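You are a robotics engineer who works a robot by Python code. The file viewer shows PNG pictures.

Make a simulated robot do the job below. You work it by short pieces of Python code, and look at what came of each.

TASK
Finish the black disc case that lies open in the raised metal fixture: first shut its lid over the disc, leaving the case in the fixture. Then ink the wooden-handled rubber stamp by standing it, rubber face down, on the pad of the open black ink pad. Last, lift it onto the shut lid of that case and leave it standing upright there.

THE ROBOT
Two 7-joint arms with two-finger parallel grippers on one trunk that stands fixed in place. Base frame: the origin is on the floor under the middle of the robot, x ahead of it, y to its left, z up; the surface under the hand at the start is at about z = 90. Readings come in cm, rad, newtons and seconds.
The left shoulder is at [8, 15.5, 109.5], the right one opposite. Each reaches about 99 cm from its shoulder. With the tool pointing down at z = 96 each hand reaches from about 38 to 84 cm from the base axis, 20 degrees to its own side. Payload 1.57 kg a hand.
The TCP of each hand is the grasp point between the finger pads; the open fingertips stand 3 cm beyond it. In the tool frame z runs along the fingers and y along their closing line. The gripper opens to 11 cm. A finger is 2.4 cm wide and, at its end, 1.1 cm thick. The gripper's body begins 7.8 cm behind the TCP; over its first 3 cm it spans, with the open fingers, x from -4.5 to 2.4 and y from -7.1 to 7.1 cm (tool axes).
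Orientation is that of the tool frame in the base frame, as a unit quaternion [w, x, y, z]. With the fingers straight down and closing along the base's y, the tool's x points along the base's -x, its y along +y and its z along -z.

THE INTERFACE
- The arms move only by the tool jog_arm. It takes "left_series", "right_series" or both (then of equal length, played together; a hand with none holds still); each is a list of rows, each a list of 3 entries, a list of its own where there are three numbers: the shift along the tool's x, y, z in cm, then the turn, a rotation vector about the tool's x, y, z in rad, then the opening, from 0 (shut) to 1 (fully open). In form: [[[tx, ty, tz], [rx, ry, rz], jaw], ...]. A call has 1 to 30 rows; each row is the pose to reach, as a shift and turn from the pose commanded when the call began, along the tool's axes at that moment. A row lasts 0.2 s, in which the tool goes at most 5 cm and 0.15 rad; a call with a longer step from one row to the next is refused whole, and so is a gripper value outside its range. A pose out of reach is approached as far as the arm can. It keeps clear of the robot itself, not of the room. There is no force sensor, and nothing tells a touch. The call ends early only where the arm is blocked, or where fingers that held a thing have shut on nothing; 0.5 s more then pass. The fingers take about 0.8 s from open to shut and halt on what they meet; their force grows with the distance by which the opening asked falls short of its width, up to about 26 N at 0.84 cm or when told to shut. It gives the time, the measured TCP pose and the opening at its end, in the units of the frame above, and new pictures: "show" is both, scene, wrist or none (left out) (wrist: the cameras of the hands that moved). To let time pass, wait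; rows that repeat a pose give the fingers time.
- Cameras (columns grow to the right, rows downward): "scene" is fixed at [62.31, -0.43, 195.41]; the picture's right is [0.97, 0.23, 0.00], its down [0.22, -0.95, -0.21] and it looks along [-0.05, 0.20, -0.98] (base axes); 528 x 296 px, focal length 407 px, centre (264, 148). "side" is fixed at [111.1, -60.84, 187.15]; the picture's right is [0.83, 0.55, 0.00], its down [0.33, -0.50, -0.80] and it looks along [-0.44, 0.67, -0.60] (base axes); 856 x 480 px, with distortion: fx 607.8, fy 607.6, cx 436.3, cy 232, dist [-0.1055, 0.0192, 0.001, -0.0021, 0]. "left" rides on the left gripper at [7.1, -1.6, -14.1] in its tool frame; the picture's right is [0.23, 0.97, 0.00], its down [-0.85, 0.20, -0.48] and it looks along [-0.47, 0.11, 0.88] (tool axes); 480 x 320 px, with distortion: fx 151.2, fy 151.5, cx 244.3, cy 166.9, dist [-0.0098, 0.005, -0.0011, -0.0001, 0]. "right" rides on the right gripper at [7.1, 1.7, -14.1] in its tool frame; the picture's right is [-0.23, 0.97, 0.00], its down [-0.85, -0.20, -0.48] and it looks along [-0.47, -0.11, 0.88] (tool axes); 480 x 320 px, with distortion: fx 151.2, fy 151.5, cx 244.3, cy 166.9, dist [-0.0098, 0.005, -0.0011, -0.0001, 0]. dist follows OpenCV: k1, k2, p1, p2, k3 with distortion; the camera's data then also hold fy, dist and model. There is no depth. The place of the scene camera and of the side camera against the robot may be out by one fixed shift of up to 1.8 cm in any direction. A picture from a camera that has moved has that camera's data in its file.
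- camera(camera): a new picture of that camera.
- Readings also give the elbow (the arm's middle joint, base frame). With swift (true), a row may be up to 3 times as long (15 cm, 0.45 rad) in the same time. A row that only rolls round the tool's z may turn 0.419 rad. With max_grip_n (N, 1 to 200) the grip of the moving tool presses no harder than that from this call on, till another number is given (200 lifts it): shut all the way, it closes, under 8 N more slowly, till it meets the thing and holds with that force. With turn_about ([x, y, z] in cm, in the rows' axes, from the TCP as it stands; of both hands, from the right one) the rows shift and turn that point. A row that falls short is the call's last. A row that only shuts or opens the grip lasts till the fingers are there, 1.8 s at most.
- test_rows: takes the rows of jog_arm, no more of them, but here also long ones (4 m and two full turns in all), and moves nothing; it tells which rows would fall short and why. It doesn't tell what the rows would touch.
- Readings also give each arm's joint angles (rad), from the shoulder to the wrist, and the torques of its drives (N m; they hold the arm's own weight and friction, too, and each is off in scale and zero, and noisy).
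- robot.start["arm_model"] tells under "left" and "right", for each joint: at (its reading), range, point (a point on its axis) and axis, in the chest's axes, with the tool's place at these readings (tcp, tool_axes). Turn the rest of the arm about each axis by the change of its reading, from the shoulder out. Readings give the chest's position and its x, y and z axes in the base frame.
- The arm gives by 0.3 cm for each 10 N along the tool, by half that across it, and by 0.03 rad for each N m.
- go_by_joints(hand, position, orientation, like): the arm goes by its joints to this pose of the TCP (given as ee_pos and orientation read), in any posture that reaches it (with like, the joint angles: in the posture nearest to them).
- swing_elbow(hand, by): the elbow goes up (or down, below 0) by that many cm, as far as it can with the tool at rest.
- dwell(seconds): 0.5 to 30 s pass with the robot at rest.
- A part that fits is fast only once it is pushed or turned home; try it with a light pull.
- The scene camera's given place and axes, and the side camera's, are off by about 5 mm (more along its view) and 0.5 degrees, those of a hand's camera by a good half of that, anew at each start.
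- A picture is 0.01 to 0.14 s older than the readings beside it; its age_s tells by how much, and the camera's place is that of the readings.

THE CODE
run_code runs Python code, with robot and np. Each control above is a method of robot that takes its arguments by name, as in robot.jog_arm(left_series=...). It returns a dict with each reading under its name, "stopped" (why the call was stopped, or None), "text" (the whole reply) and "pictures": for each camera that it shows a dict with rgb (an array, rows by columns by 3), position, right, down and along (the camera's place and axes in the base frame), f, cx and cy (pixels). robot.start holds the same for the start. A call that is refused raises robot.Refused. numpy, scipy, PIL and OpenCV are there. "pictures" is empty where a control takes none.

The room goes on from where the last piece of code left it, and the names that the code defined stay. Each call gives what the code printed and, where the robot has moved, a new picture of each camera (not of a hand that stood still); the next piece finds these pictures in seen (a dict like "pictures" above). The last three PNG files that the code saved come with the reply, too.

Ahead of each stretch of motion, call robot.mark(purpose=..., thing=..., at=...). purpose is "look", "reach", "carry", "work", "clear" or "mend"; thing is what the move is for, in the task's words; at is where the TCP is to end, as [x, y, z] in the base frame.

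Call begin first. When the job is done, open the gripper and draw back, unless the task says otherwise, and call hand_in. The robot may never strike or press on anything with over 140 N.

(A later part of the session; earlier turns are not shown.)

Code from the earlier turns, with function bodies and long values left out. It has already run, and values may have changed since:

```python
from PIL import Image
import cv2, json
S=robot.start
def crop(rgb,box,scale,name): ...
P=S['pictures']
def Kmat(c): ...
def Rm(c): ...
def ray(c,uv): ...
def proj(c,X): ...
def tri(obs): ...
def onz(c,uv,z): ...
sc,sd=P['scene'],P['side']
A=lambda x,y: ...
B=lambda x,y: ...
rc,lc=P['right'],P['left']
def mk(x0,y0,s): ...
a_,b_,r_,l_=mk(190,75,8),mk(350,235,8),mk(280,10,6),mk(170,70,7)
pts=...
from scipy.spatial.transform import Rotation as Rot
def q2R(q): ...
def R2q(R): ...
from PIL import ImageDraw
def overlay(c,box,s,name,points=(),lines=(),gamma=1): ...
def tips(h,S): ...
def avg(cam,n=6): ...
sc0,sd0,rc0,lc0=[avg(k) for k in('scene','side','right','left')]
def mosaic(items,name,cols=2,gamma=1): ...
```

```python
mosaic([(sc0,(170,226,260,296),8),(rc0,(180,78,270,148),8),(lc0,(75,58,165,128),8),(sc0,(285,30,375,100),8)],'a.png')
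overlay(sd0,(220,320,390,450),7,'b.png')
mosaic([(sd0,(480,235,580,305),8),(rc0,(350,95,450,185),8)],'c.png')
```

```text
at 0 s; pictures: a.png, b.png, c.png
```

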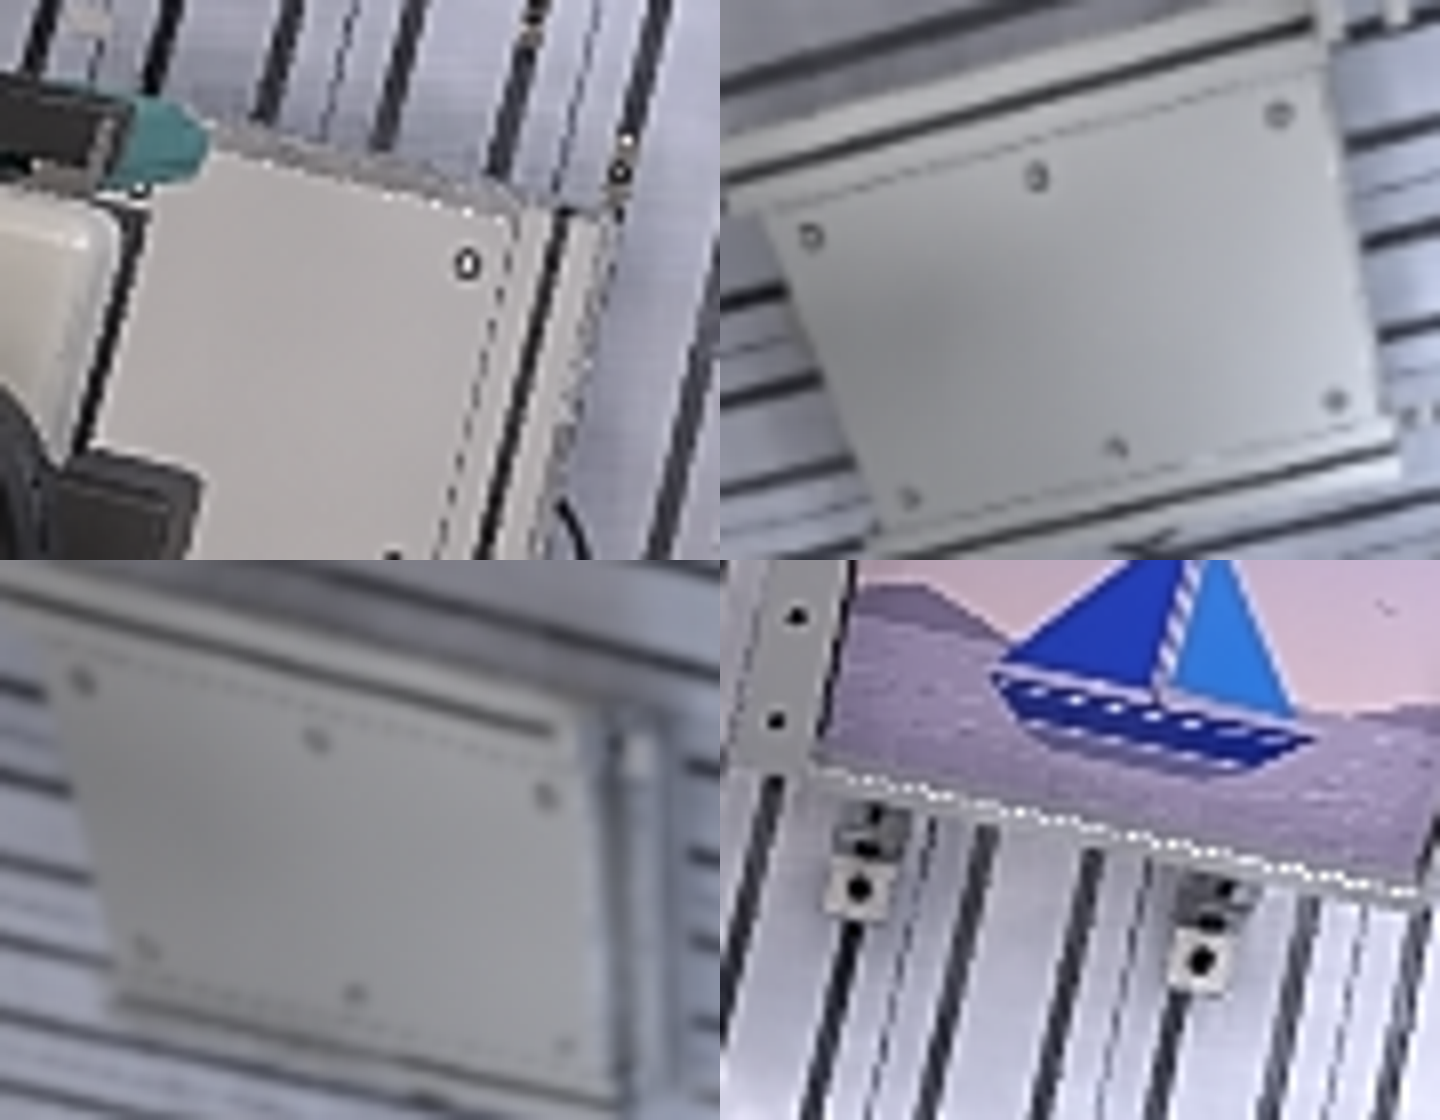

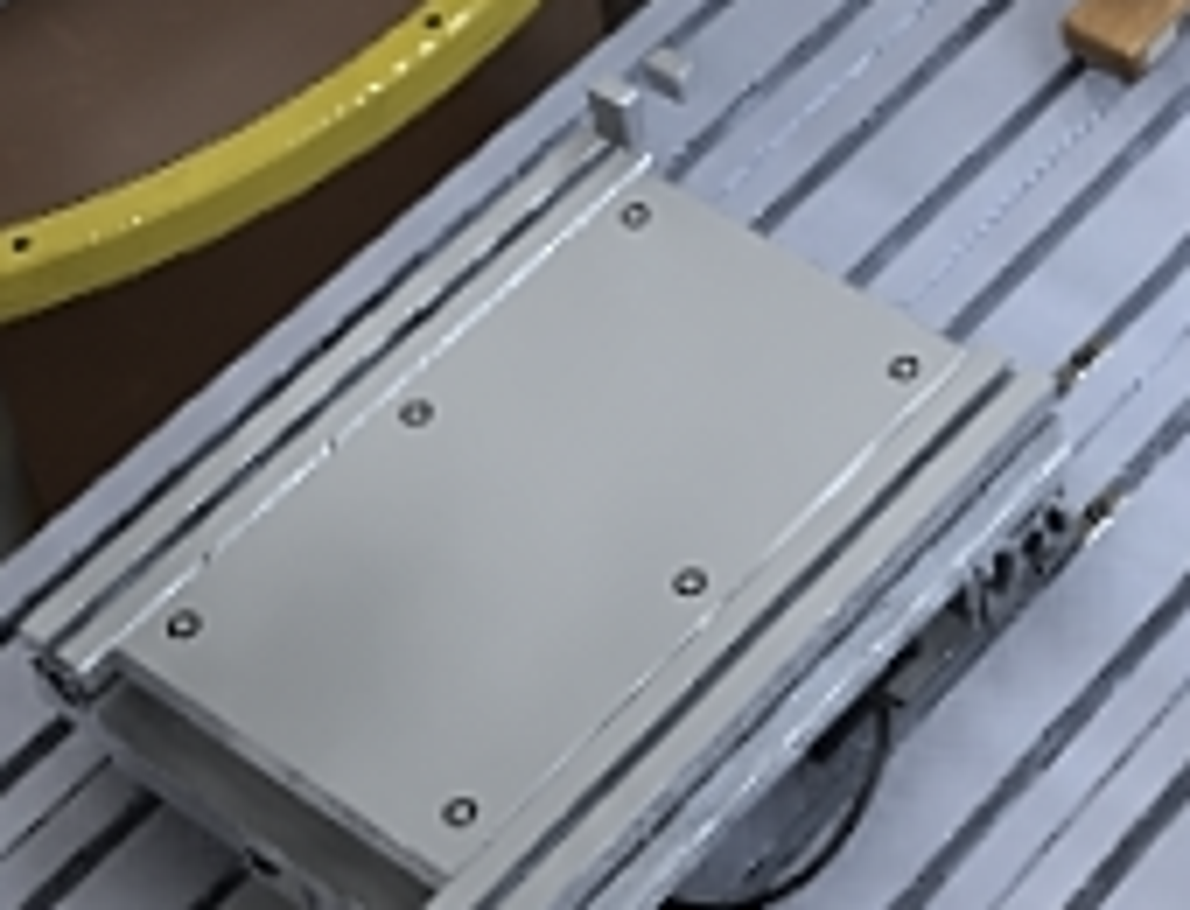

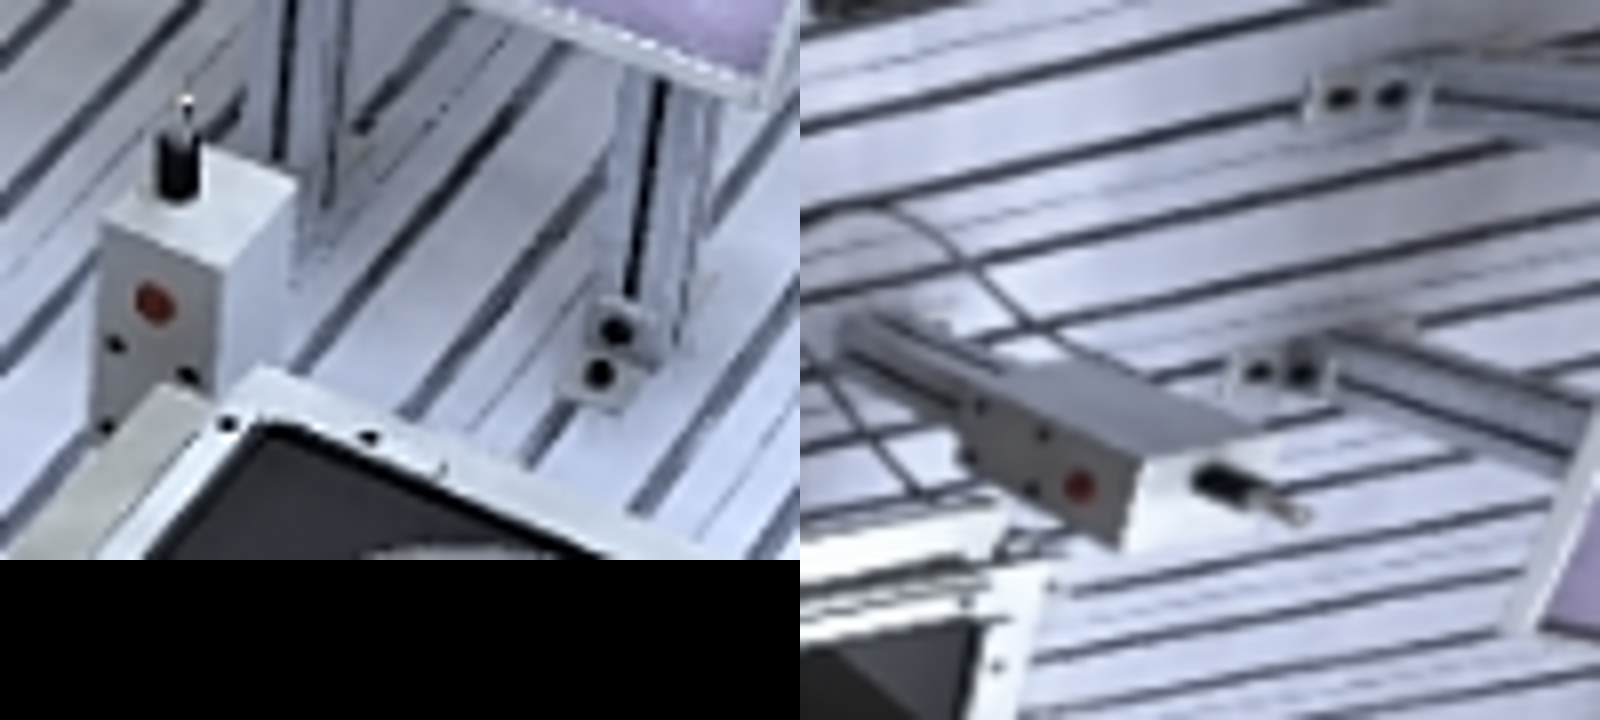

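```python
from scipy.optimize import least_squares
views={'sc':('scene',sc0),'sd':('side',sd0),'r0':('right',rc0),'l0':('left',lc0)}
obs=[] # name, view, uv, sigma
def O(n,sig=.4,**k):
    for v,uv in k.items(): obs.append((n,v,np.array(uv,float),sig))
for n,(a,b,r,l) in pts.items(): O(n,.6 if n not in('knob','mark') else .35,sc=a_(*a),sd=b_(*b),r0=r_(*r),l0=l_(*l))
for n,a,b in [('disc',(410,409),(556,425)),('s1',(641,429),(822,512)),('s2',(624,550),(763,609)),('s3',(589,285),(803,381)),('s4',(210,233),(392,240)),('s5',(169,446),(268,386)),('s6',(286,216),(481,247)),('red',(142,146),(346,162)),('fit1',(315,797),(275,574)),('fit2',(530,848),(512,686)),('hb1',(116,430),(212,329)),('hb2',(689,562),(831,603)),('m1',(902,505),(1116,642)),('m2',(899,532),(1106,668))]:
    O(n,.3,sc=A(*a),sd=B(*b))
m=mk(220,320,7);mr=mk(180-90,78,8);ml=mk(75,58-70,8)
for n,a,r,l in [('p1',(635,215),(1280,115),(546,795)),('p2',(415,413),(1036,177),(316,740)),('p3',(183,626),(811,237),(82,682)),('p4',(903,368),(1336,401),(566,1046)),('p5',(689,582),(1116,449),(355,993)),('p6',(459,812),(909,498),(146,948))]:
    O(n,.35,sd=m(*a),r0=mr(*r),l0=ml(*l))
O('p4',.3,sc=mk(170,226,8)(468,264))
ms=mk(285-90,30-70,8);m=mk(480,235,8);mr=mk(350-100,95,8)
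O('b1',.3,sc=ms(859,888),r0=mr(1340,97));O('b2',.3,sc=ms(1201,961),r0=mr(1259,372),sd=m(599,373))
O('red',.3,r0=mr(1079,486));O('s4',.3,r0=mr(966,602));O('s6',.3,r0=mr(997,666))
known={}
def fpt(h,S,v): return np.array(S[h+'_ee_pos'])+q2R(S[h+'_orientation'])@np.array(v)
m=mk(230,160,8)
for i,(v,uv) in enumerate([((-1.2,-6.6,3),(340,946)),((-1.2,-5.5,3),(378,920)),((1.2,5.5,3),(682,590)),((-1.2,5.5,3),(768,631))]):
    known['fr%d'%i]=fpt('right',S,v);O('fr%d'%i,.7,sd=m(*uv))
m=mk(350,40,8)
for i,(v,uv) in enumerate([((-1.2,-6.6,3),(259,687)),((-1.2,-5.5,3),(290,670)),((-1.2,5.5,3),(556,504))]):
    known['fl%d'%i]=fpt('left',S,v);O('fl%d'%i,.7,sd=m(*uv))
O('fl0',.7,sc=mk(160,60,12)(322,322)); O('fl1',.7,sc=mk(160,60,12)(341,250))
known['fl5']=fpt('left',S,(1.2,-6.6,3));O('fl5',.7,sc=mk(160,60,12)(146,280))
O('fr3',.7,sc=mk(120,222,12)(900,322))
camnames=['scene','side','right','left']
def corr(c,d):
    c=dict(c);R=Rm(c); c['position']=np.array(c['position'])+R.T@d[:3]
    R2=Rot.from_rotvec(d[3:6]).as_matrix()@R
    c['right'],c['down'],c['along']=R2; return c
def BA(extra=None):
    global CAL,PT
    names=sorted({o[0] for o in obs if o[0] not in known})
    X0=[tri([(views[v][1],uv) for n,v,uv,s in obs if n==nm])[0] for nm in names]
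    def res(x):
        D=dict(zip(camnames,x[:24].reshape(4,6)));PTS=dict(zip(names,x[24:].reshape(-1,3)));PTS.update(known)
        r=[]
        for v,(k,c) in views.items():
            oo=[o for o in obs if o[1]==v]
            if not oo: continue
            r.append(((proj(corr(c,D[k]),[PTS[o[0]] for o in oo])-np.array([o[2] for o in oo]))/np.array([o[3] for o in oo])[:,None]).ravel())
        for k in camnames:
            r.append(D[k]/(np.array([1,1,1.2,.009,.009,.009]) if k in('scene','side') else np.array([.25,.25,.35,.005,.005,.005])))
        if extra: r.append(extra(PTS))
        return np.concatenate(r)
    s=least_squares(res,np.concatenate([np.zeros(24),np.ravel(X0)]),x_scale='jac')
    CAL=dict(zip(camnames,s.x[:24].reshape(4,6)));PT=dict(zip(names,s.x[24:].reshape(-1,3)))
    print('rms',np.sqrt(np.mean(s.fun**2)),'max',abs(s.fun).max())
    for k in camnames: print(k,CAL[k][:3],np.degrees(CAL[k][3:]))
def level(PTS):
    z=np.array([PTS['s%d'%i][2] for i in range(1,7)]);z2=np.array([PTS['p%d'%i][2] for i in range(1,7)])
    return np.concatenate([(z-z.mean())/.03,(z2-z2.mean())/.03])
BA(level)
for n,X in PT.items(): print(n,X)
C=lambda v:corr(views[v][1],CAL[views[v][0]])
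for n,a,b in [('far-left base',(229,226),(412,240)),('far-right base',(638,314),(853,418)),('lid tip L',(160,741),(117,412)),('lid tip R',(648,846),(630,650)),('hinge L',(183,508),(265,418)),('hinge R',(605,603),(722,640)),('plunger',(146,60),(366,38))]:
    print(n,*tri([(C('sc'),A(*a)),(C('sd'),B(*b))]))
```

```text
rms 0.44561959238621857 max 1.5110659733756495
scene [ 0.7  -0.74 -0.63] [-0.01  0.33 -0.12]
side [ 0.64 -0.13 -1.11] [ 0.08  0.21 -0.18]
right [ 0.38 -0.08 -0.14] [ 0.04 -0.11 -0.22]
left [ 0.2   0.22 -0.34] [ 0.17  0.02 -0.19]
b1 [62.42 45.74 90.81]
b2 [74.43 45.73 90.86]
disc [ 83.17  17.02 105.35]
fit1 [ 80.69  -0.43 111.85]
fit2 [ 89.41  -0.41 111.84]
hb1 [ 70.38  12.91 106.96]
hb2 [ 95.73  12.87 106.97]
knob [48.12 12.93 96.32]
lid-+ [40.07 35.16 91.08]
lid-- [40.17 24.46 90.71]
m1 [104.81  17.55 105.99]
m2 [104.89  16.36 105.84]
mark [42.86 27.5  90.61]
p1 [45.26 -7.02 97.22]
p2 [ 45.24 -15.75  97.22]
p3 [ 45.28 -24.26  97.21]
p4 [55.27 -7.05 97.22]
p5 [ 55.2  -15.75  97.22]
p6 [ 55.24 -24.27  97.21]
pad++ [54.32 35.13 91.96]
pad+- [54.34 24.53 91.58]
red [ 69.01  26.24 105.16]
s1 [ 93.41  18.45 105.24]
s2 [ 93.45  12.93 105.24]
s3 [ 90.15  24.46 105.25]
s4 [ 72.92  22.95 105.25]
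s5 [ 72.95  12.96 105.25]
s6 [ 76.15  24.54 105.25]
far-left base [ 73.63  23.45 105.22] [array([-0.3,  0.1]), array([ 0.3, -0.1])]
far-right base [ 92.53  23.64 105.22] [array([ 0.1, -0.1]), array([-0.2,  0. ])]
lid tip L [ 73.86   0.36 114.94] [array([ 0.3, -0.2]), array([-0.4,  0.1])]
lid tip R [ 92.79   0.64 114.74] [array([-0.4,  0.1]), array([ 0.5, -0.1])]
hinge L [ 74.1   10.38 106.3 ] [array([ 0.5, -0.3]), array([-0.7,  0.1])]
hinge R [ 92.87  10.45 105.61] [array([-0.1, -0. ]), array([ 0., -0.])]
plunger [ 68.13  28.94 109.65] [array([-0.1,  0. ]), array([ 0.1, -0. ])]
at 0 s; pictures: none, as the robot has not moved
```

```python
from scipy.spatial.transform import Slerp
from scipy.interpolate import CubicSpline
R0=np.diag([-1.,1,-1])
def Rt(fwd=0,side=0,yaw=0): return Rot.from_euler('z',yaw,degrees=True).as_matrix()@Rot.from_euler('x',side,degrees=True).as_matrix()@Rot.from_euler('y',-fwd,degrees=True).as_matrix()@R0
CMD={h:(np.array(S[h+'_ee_pos']),q2R(S[h+'_orientation']),1.) for h in('left','right')}
def rows(h,poses):
    p0,Rr,_=CMD[h]
    return [[(Rr.T@(np.array(p)-p0)).tolist(),Rot.from_matrix(Rr.T@R).as_rotvec().tolist(),float(j)] for p,R,j in poses]
LOG=[]
def go(h,poses,**k):
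    global last
    last=robot.jog_arm(**{h+'_series':rows(h,poses)},**k); LOG.append(last)
    CMD[h]=(np.array(poses[-1][0],float),poses[-1][1],poses[-1][2])
    print('t',last['t'],'stopped',last['stopped'],'pos',last[h+'_ee_pos'],'err',np.array(last[h+'_ee_pos'])-CMD[h][0],'rot err',np.degrees(Rot.from_matrix(q2R(last[h+'_orientation'])@CMD[h][1].T).as_rotvec()),'open',last[h+'_opening'],'tq',last[h+'_joint torques'],'elbow',last[h+'_elbow'])
    return last
def ease(n,a=.3):
    t=np.linspace(0,1,401);v=np.minimum(1,np.minimum(t,1-t)/a);v=np.sin(v*np.pi/2);s=np.cumsum(v);s=(s-s[0])/(s[-1]-s[0])
    return np.interp(np.arange(1,n+1)/n,t,s)
def bez(ctrl,t):
    P_=np.array(ctrl,float)[None].repeat(len(t),0);t=np.array(t)[:,None,None]
    while P_.shape[1]>1: P_=P_[:,:-1]*(1-t)+P_[:,1:]*t
    return P_[:,0]
def path(h,ctrl,R1=None,j1=None,n=10,start=None,jend=.8):
    p0,Ra,j0=start or CMD[h]
    R1=Ra if R1 is None else R1; j1=j0 if j1 is None else j1
    Q=bez([p0]+list(ctrl),np.linspace(0,1,200));L=np.r_[0,np.cumsum(np.linalg.norm(np.diff(Q,axis=0),axis=1))]
    sl=Slerp([0,1],Rot.from_matrix([Ra,R1]))
    return [(np.array([np.interp(s*L[-1],L,Q[:,i]) for i in range(3)]),sl(min(s,1)).as_matrix(),j0+(j1-j0)*min(1,s/jend)) for s in ease(n)]
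RL=Rt(30,25)
pc=np.array([1.2,1.1,3])
def tcp(tip,R=RL): return np.array(tip,float)-R@pc
print(RL, tcp([84.3,-3,113]))
print(robot.test_rows(right_series=rows('right',[(tcp(t),RL,0) for t in [(84.3,-3,113),(84.3,5,116),(84.3,10,117),(84.3,18,114),(84.3,22,105.3),(80,18,115),(60,-12,125)]]))['text'])
for f in(20,25,30):
    RS=Rt(f)
    print(f,robot.test_rows(left_series=rows('left',[(p,RS,.6) for p in [(46,13,104),(48,13,96),(49,20,101),(51,30,97),(52,25,115),(70,17,118),(83,17,116),(83,17,112),(78,17,123)]]))['text'])
```

```text
[[-0.87  0.    0.5 ]
 [ 0.21  0.91  0.37]
 [-0.45  0.42 -0.78]] [ 83.84  -5.35 115.43]
every row is in reach
20 every row is in reach
25 every row is in reach
30 every row is in reach
at 0 s; pictures: scene, side
```

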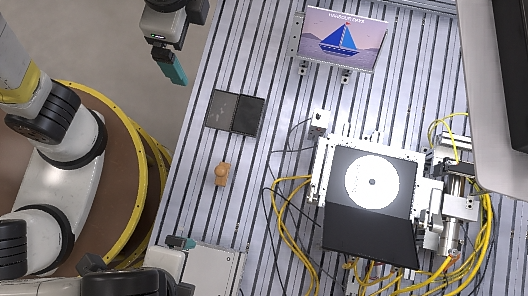

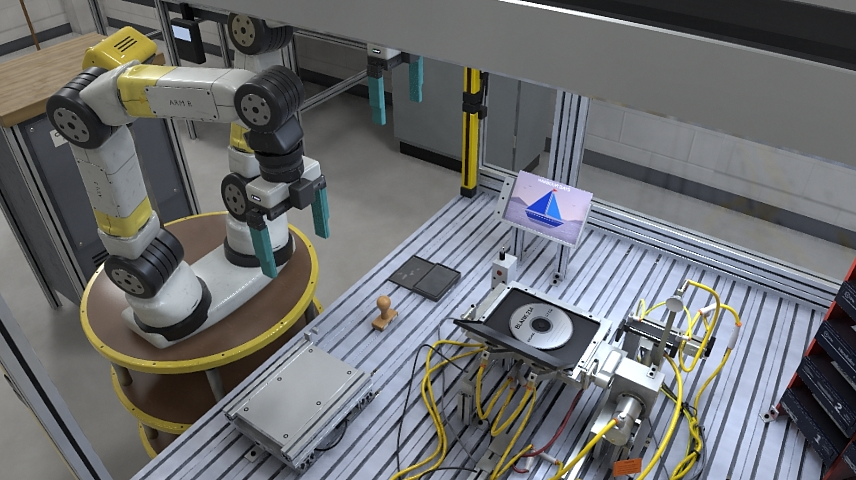

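```python
pre=tcp([84.2,-3.5,114.0])
robot.mark(purpose='reach',thing='lid of the black disc case',at=pre.tolist())
go('right',path('right',[(72,-12,123),pre],RL,0.,n=12))
sc1,sd1,rc1=[avg(k,4) for k in('scene','side','right')]
views.update(sc1=('scene',sc1),sd1=('side',sd1),r1=('right',rc1));S1=last
lidl=[[(73.8,10.2,105.5),(73.8,.4,114.9),(92.8,.5,114.8),(92.8,10.2,105.5),(92.6,23.6,105.25),(73.65,23.5,105.25),(73.8,10.2,105.5)]]
overlay(C('sd1'),(440,280,620,420),7,'a.png',lines=tips('right',last)+lidl,gamma=.7)
overlay(C('r1'),(190,70,440,260),5,'b.png',lines=tips('right',last)+lidl,points=[PT[k] for k in('fit1','fit2','s4','s5','s6','hb1','red','s1','s2','s3','disc')],gamma=.7)
overlay(C('sc1'),(290,150,450,296),6,'c.png',lines=tips('right',last)+lidl,gamma=.7)
```

```text
t 3.5 stopped None pos [83.72, -5.78, 116.78] err [-0.02  0.07  0.35] rot err [ 0.25 -0.26  0.37] open 0.01 tq [-3.92, -24.49, 1.01, -9.68, 0.13, -0.5, 0.12] elbow [36.37, -18.18, 136.64]
at 4 s; pictures: scene, right, side, a.png, b.png, c.png
```

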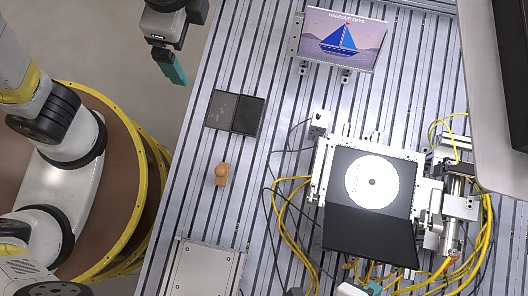

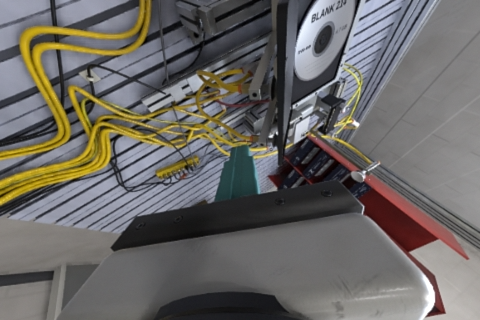

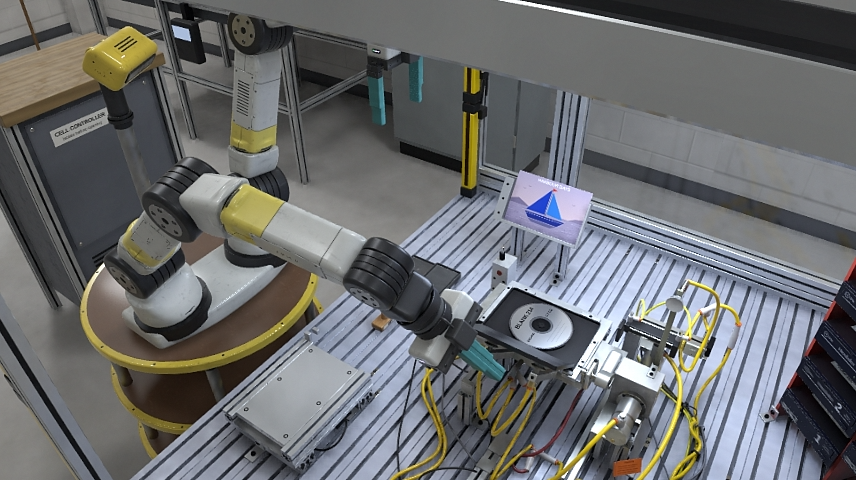

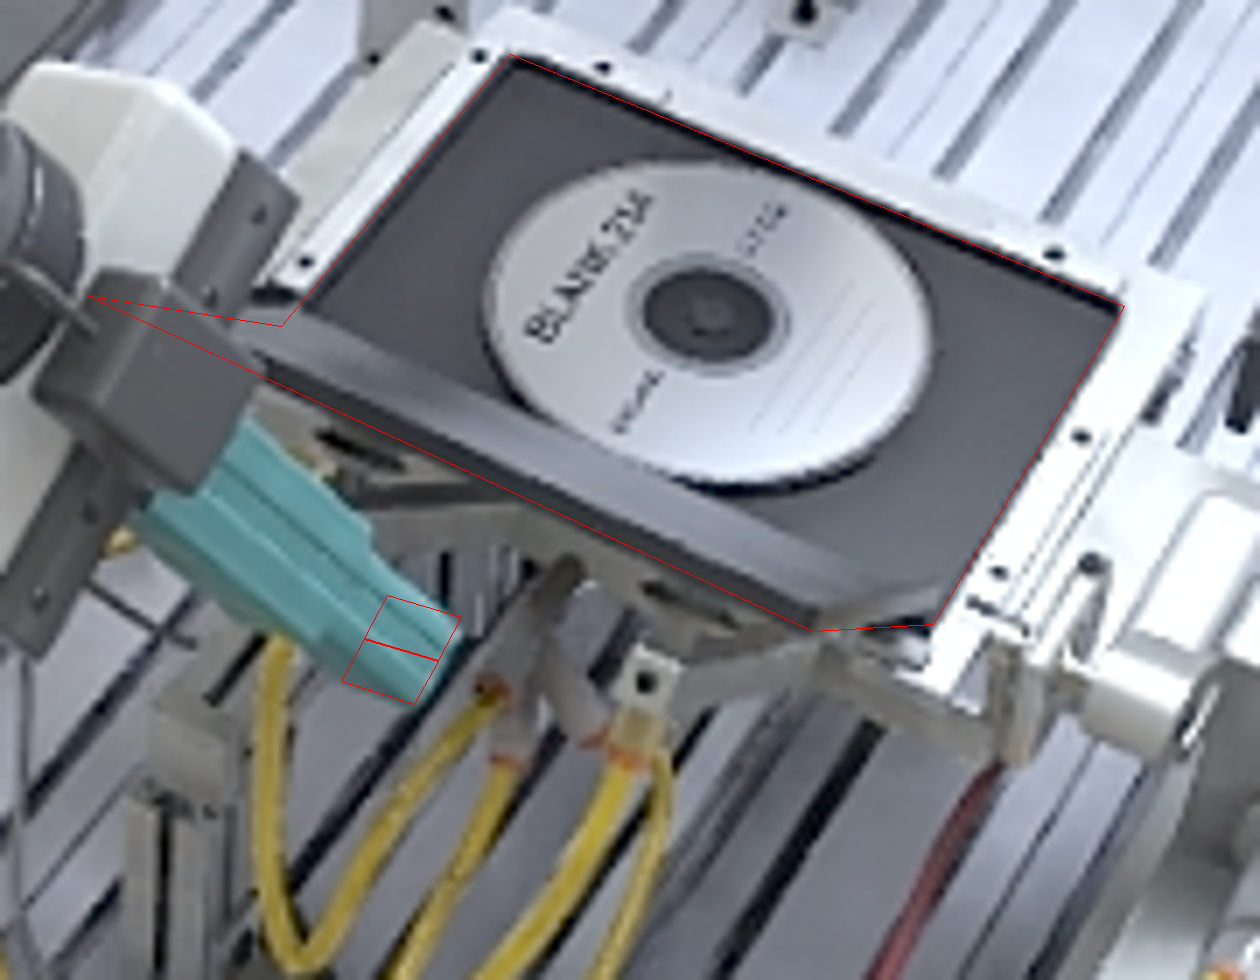

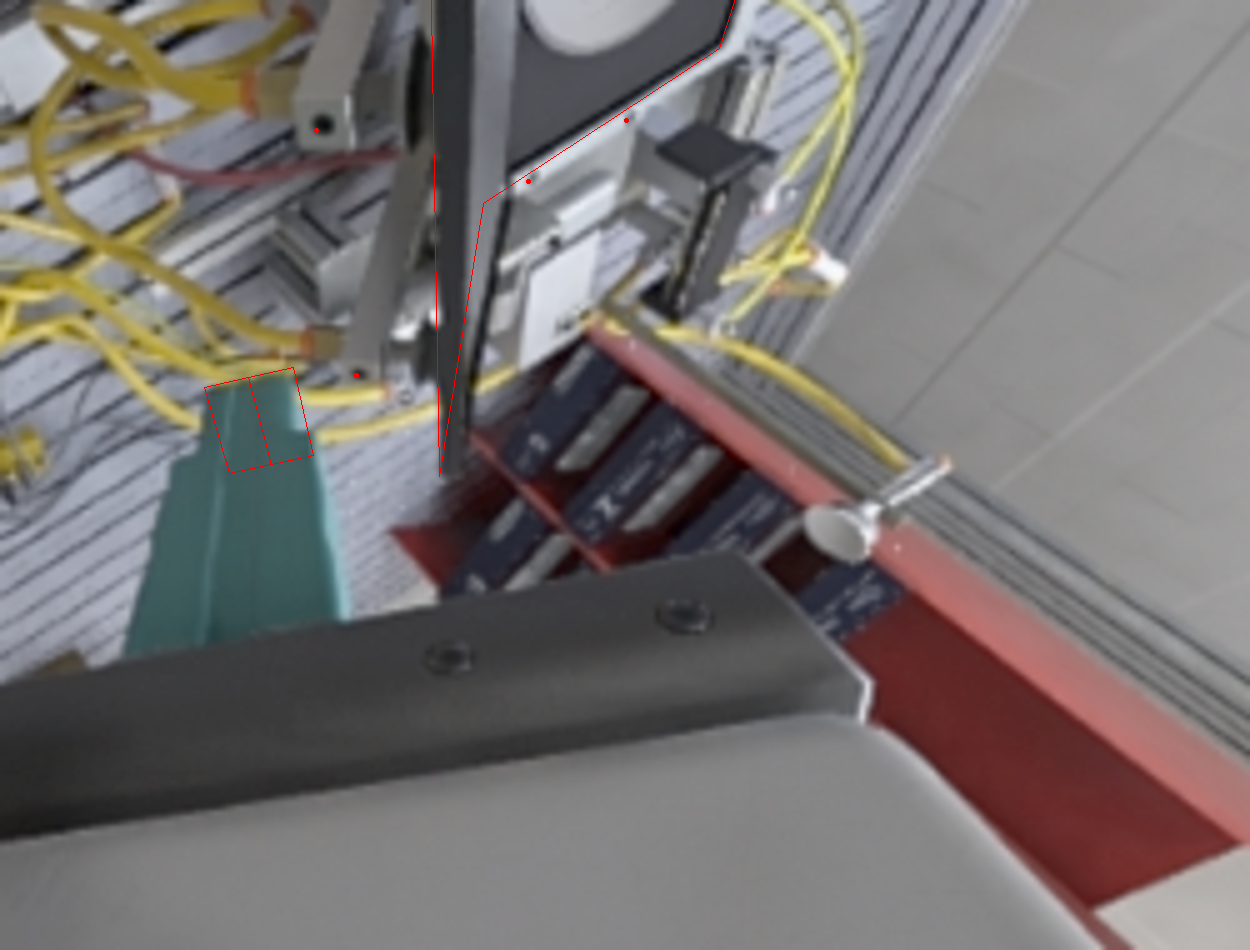

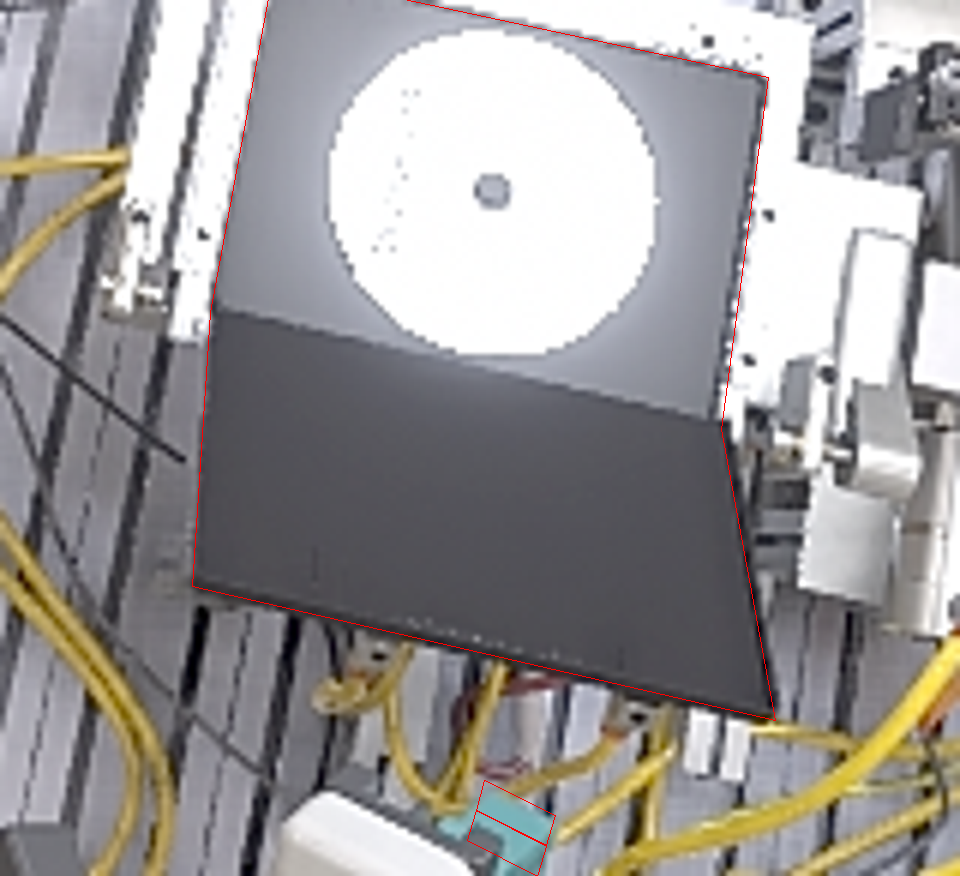

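```python
overlay(C('r1'),(240,0,370,120),9,'a.png',gamma=.6)
overlay(C('sd'),(535,340,605,400),14,'b.png',gamma=.7)
overlay(C('sd'),(445,295,515,345),14,'c.png',gamma=.7)
m=mk(190,70,5)
for n,uv in [('fit1',(323,123)),('fit2',(360,374)),('s1',(631,117)),('s2',(534,177)),('hb2',(553,242))]: O(n,.4,r1=m(*uv))
BA(level)
for n in('fit1','fit2','s1','s2','s4','s5','disc','knob'): print(n,PT[n])
```

```text
rms 0.45957197736901645 max 1.4340460347982897
scene [ 0.67 -0.82 -0.54] [ 0.05  0.32 -0.02]
side [ 0.71 -0.21 -0.95] [ 0.1   0.26 -0.09]
right [ 0.31  0.   -0.06] [ 0.04 -0.24 -0.14]
left [ 0.15  0.23 -0.31] [ 0.18  0.01 -0.09]
fit1 [ 80.66  -0.36 111.89]
fit2 [ 89.38  -0.36 111.94]
s1 [ 93.34  18.51 105.33]
s2 [ 93.37  13.01 105.33]
s4 [ 72.88  22.94 105.33]
s5 [ 72.93  12.97 105.33]
disc [ 83.13  17.04 105.43]
knob [48.16 12.88 96.4 ]
at 4 s; pictures: a.png, b.png, c.png
```

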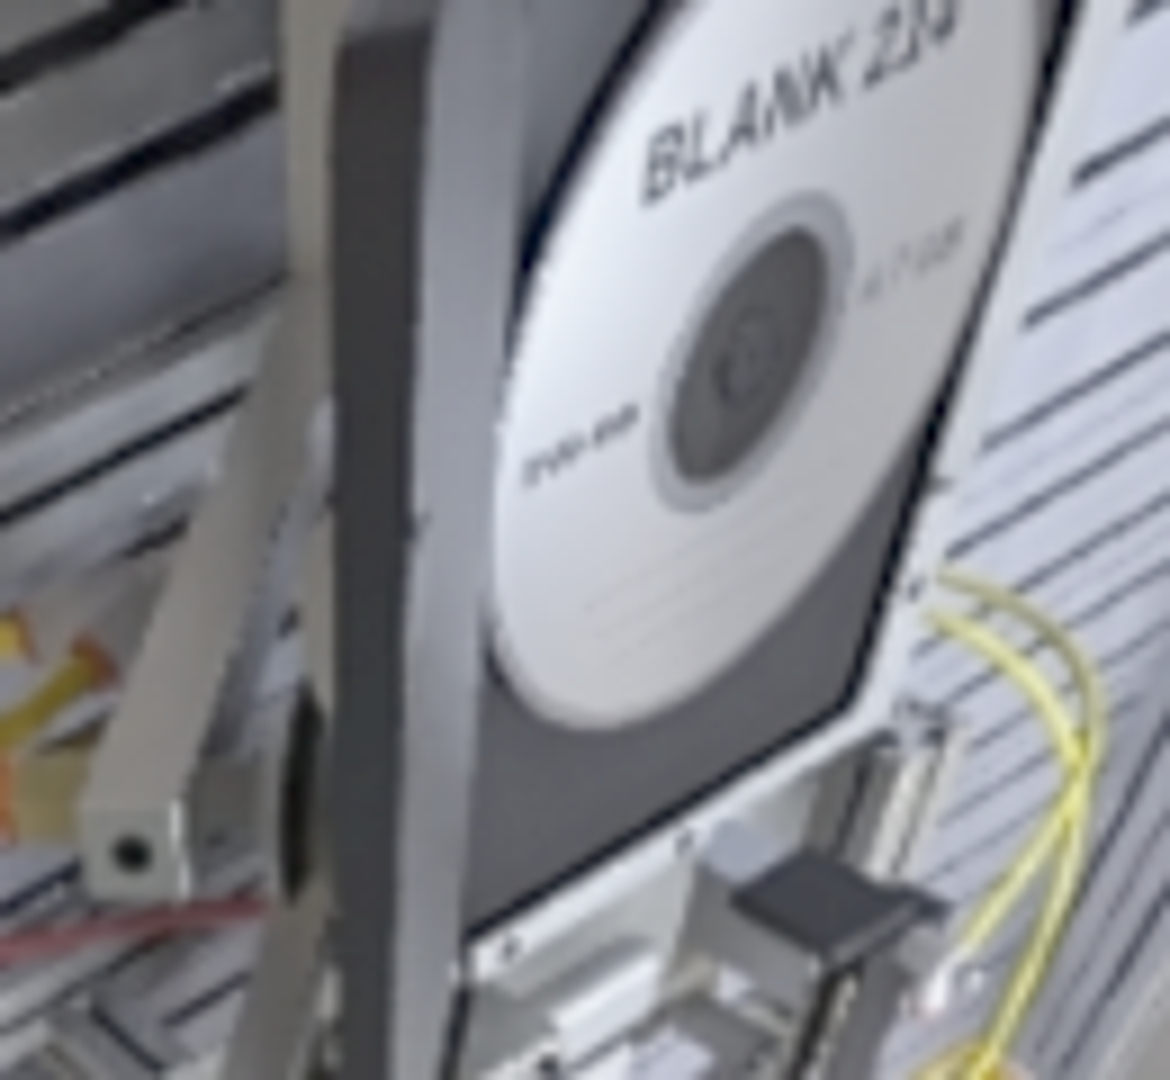

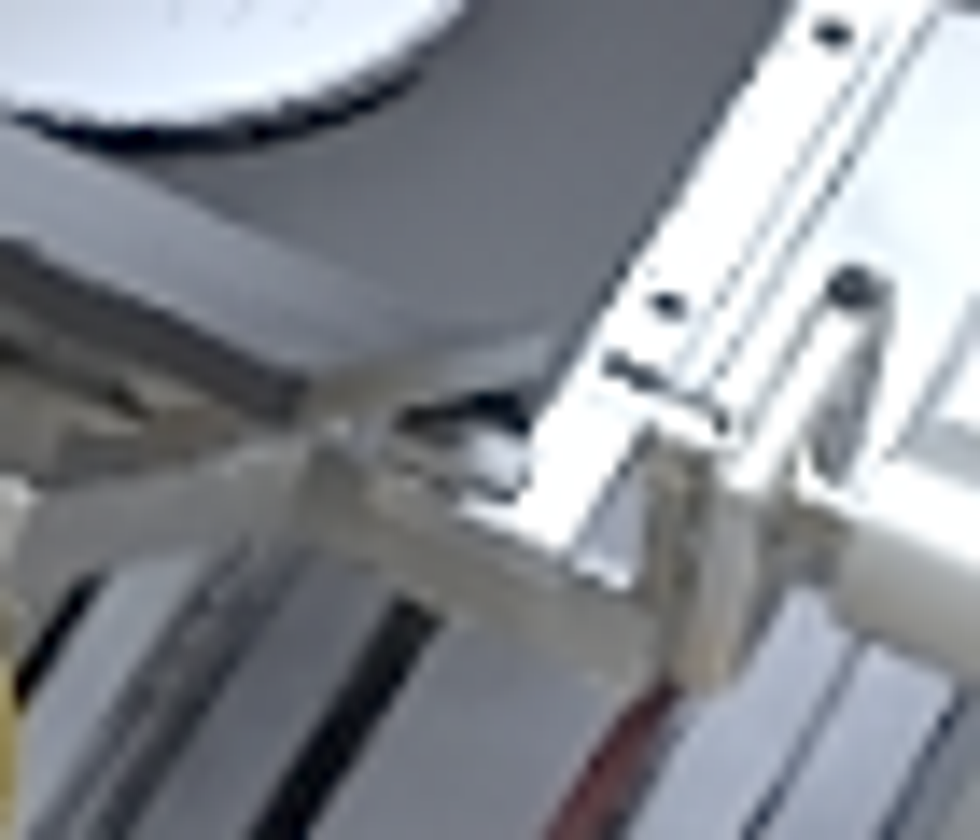

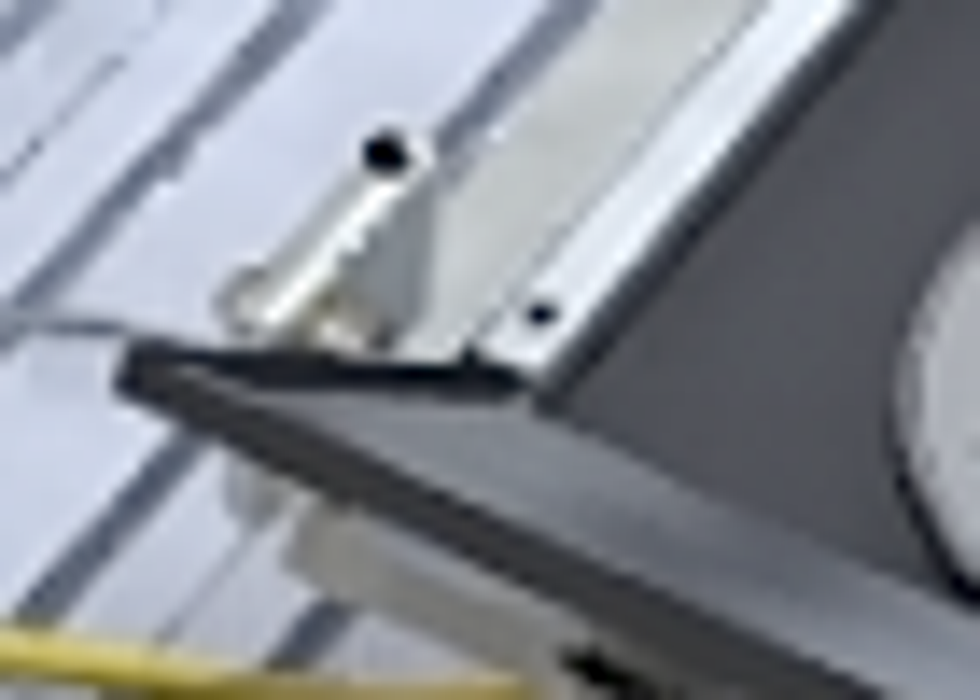

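```python
H=np.array([10.15,105.7])
def arcp(th,r): return [84.2,H[0]+r*np.cos(np.radians(th)),H[1]+r*np.sin(np.radians(th))]
way=[[84.2,-3.5,114.0],[84.2,-1.0,113.0]]+[arcp(t,r) for t,r in[(138,11.5),(125,11.5),(110,11.5),(95,11.5),(80,11.5),(65,11.6),(50,11.7),(35,12.0),(22,12.6)]]+[[84.2,23.2,107.75]]
def spline(way,n,a=.2):
    way=np.array(way,float);L=np.r_[0,np.cumsum(np.linalg.norm(np.diff(way,axis=0),axis=1))]
    return CubicSpline(L/L[-1],way,bc_type='natural')(ease(n,a))
poses=[(tcp(p),RL,0.) for p in spline(way,20,.15)]
t=robot.test_rows(right_series=rows('right',poses))['text'];print(t)
assert 'every row' in t
robot.mark(purpose='work',thing='lid of the black disc case',at=poses[-1][0].tolist())
go('right',poses)
sc2,sd2,rc2=[avg(k,4) for k in('scene','side','right')]
views.update(sc2=('scene',sc2),sd2=('side',sd2),r2=('right',rc2));S2=last
rect=lambda z:[[(73.7,10.1,z),(92.7,10.2,z),(92.6,23.7,z),(73.6,23.55,z),(73.7,10.1,z)]]
overlay(C('sd2'),(460,265,620,395),7,'a.png',lines=tips('right',last)+rect(106.1),gamma=.7)
overlay(C('r2'),(80,0,360,220),4,'b.png',lines=tips('right',last)+rect(106.1),gamma=.7)
overlay(C('sc2'),(300,110,450,250),6,'c.png',lines=tips('right',last)+rect(106.1),gamma=.7)
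```

```text
every row is in reach
t 8.6 stopped None pos [83.7, 20.89, 110.7] err [-0.04  0.04  0.52] rot err [ 0.14 -0.26  0.34] open 0.01 tq [-3.3, -27.69, 0.05, -9.93, 0.04, -0.78, 0.08] elbow [39.21, -2.94, 130.01]
at 9 s; pictures: scene, right, side, a.png, b.png, c.png
```

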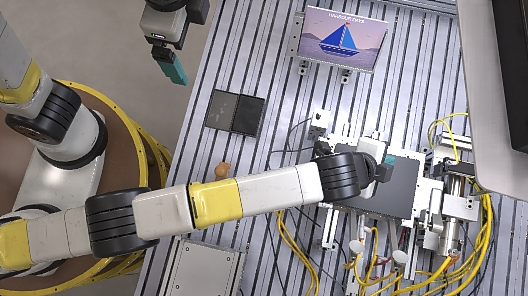

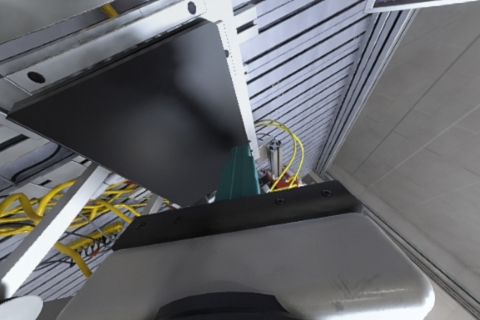

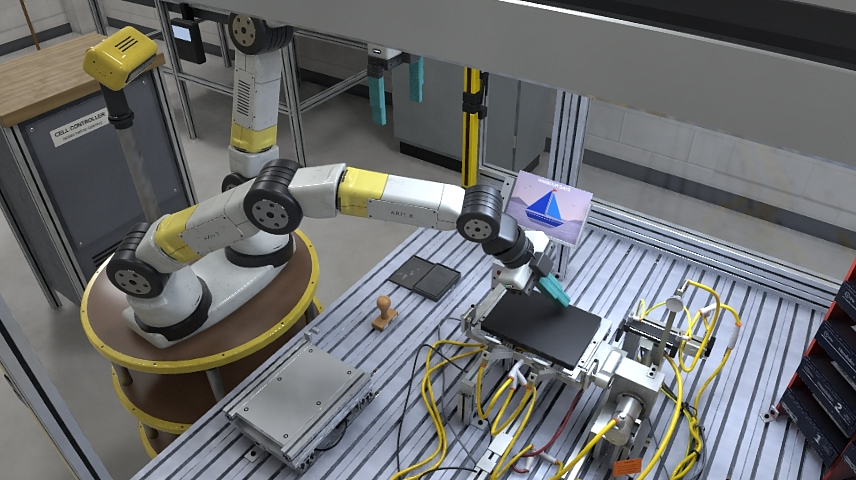

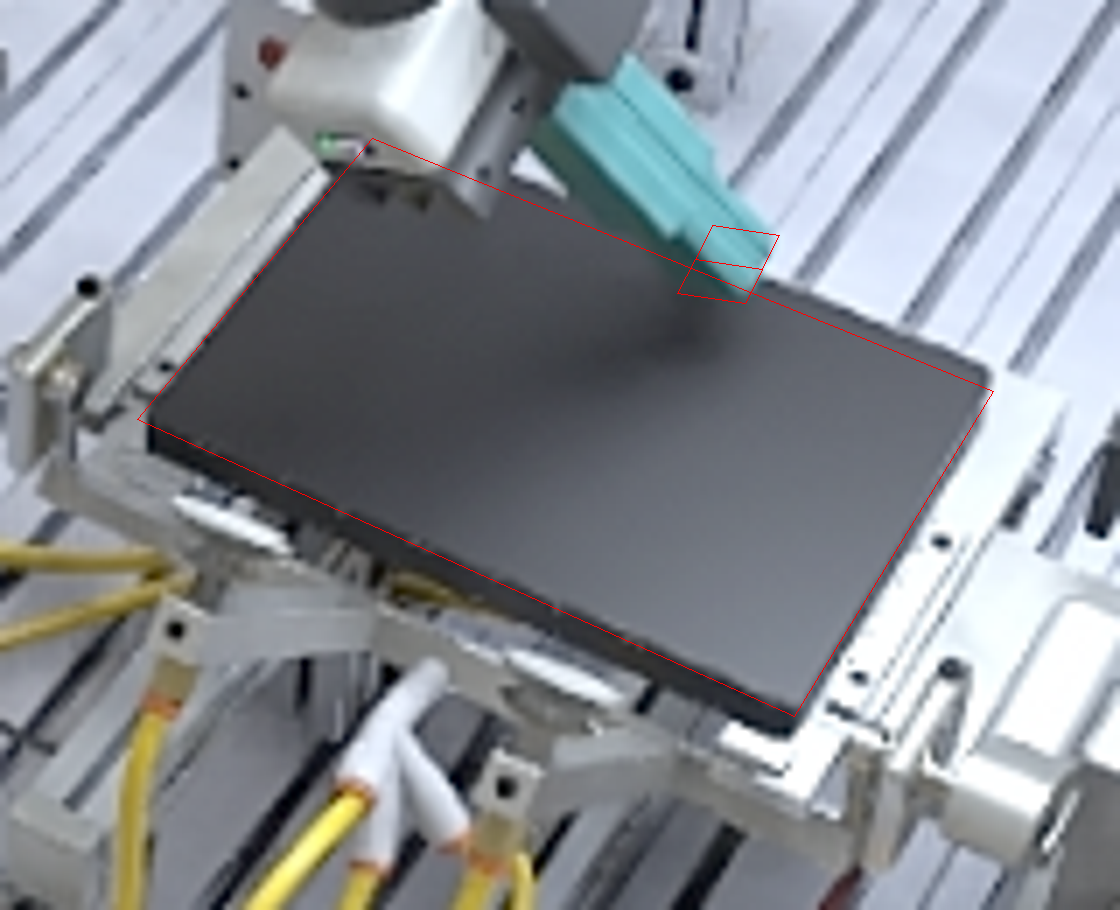

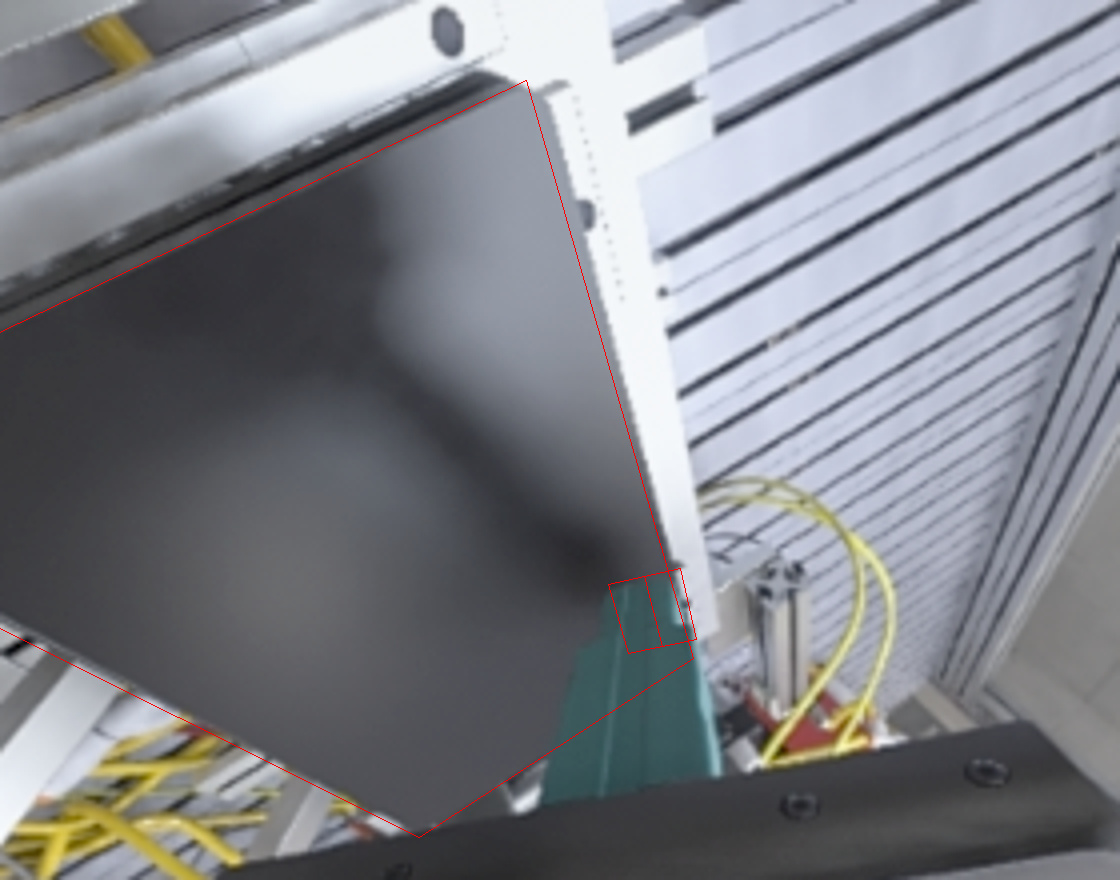

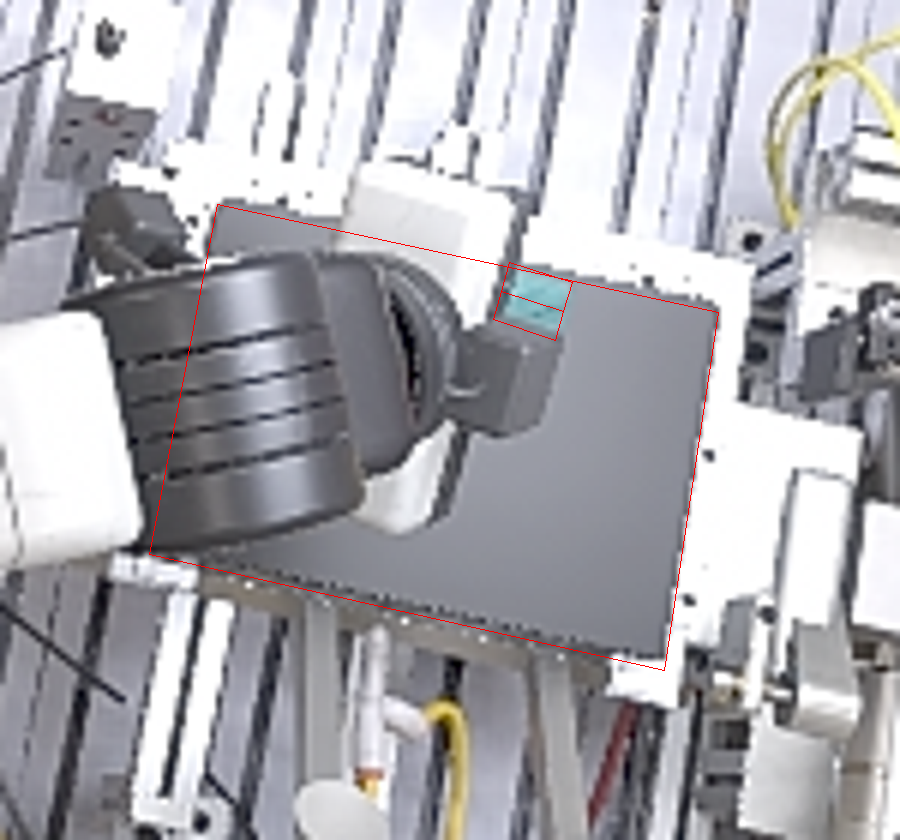

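```python
m=mk(80,0,4)
O('s4',.6,r2=m(448,31));O('s6',.7,r2=m(585,214));O('s5',.8,r2=(35.5,77))
BA(level)
for n in('fit1','s1','s2','s4','s5','s6','knob'): print(n,PT[n])
def xline(ob):
    # edge roughly along x: return y,z at x=83
    def res(p):
        r=[]
        for c,uv in ob:
            o,v=ray(c,uv);d=np.array([1,.003,0]);n=np.cross(v,d);n/=np.linalg.norm(n)
            r.append(n@(np.array([83,p[0],p[1]])-o))
        return r
    s=least_squares(res,[17,106]);return s.x,s.fun
ms=mk(460,265,7);mc=mk(300,110,6)
print('free',xline([(C('sd2'),ms(850,309)),(C('sd2'),ms(960,353)),(C('r2'),m(566,160)),(C('r2'),m(650,470)),(C('sc2'),mc(650,290)),(C('sc2'),mc(280,212))]))
print('hinge',xline([(C('sd2'),ms(400,523)),(C('sd2'),ms(700,662)),(C('r2'),m(100,670)),(C('r2'),m(300,774))]))
overlay(C('r2'),(0,0,250,140),6,'a.png',gamma=.55)
overlay(C('sd2'),(555,300,620,380),13,'b.png',gamma=.7)
```

```text
rms 0.47660517666631697 max 1.4818507284902203
scene [ 0.68 -1.01 -0.37] [ 0.21  0.35 -0.08]
side [ 0.72 -0.23 -0.68] [ 0.11  0.3  -0.15]
right [ 0.35 -0.03 -0.04] [ 0.06 -0.15 -0.18]
left [ 0.06  0.19 -0.2 ] [ 0.18  0.09 -0.11]
fit1 [ 80.57  -0.42 111.99]
s1 [ 93.22  18.35 105.42]
s2 [ 93.25  12.88 105.42]
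s4 [ 72.84  22.78 105.42]
s5 [ 72.84  12.86 105.42]
s6 [ 76.04  24.34 105.42]
knob [48.16 12.78 96.54]
free (array([ 23.58, 106.97]), array([-0.02,  0.  ,  0.02,  0.05,  0.03, -0.09]))
hinge (array([ 10.41, 106.25]), array([ 0.04, -0.04,  0.02, -0.02]))
at 9 s; pictures: a.png, b.png
```

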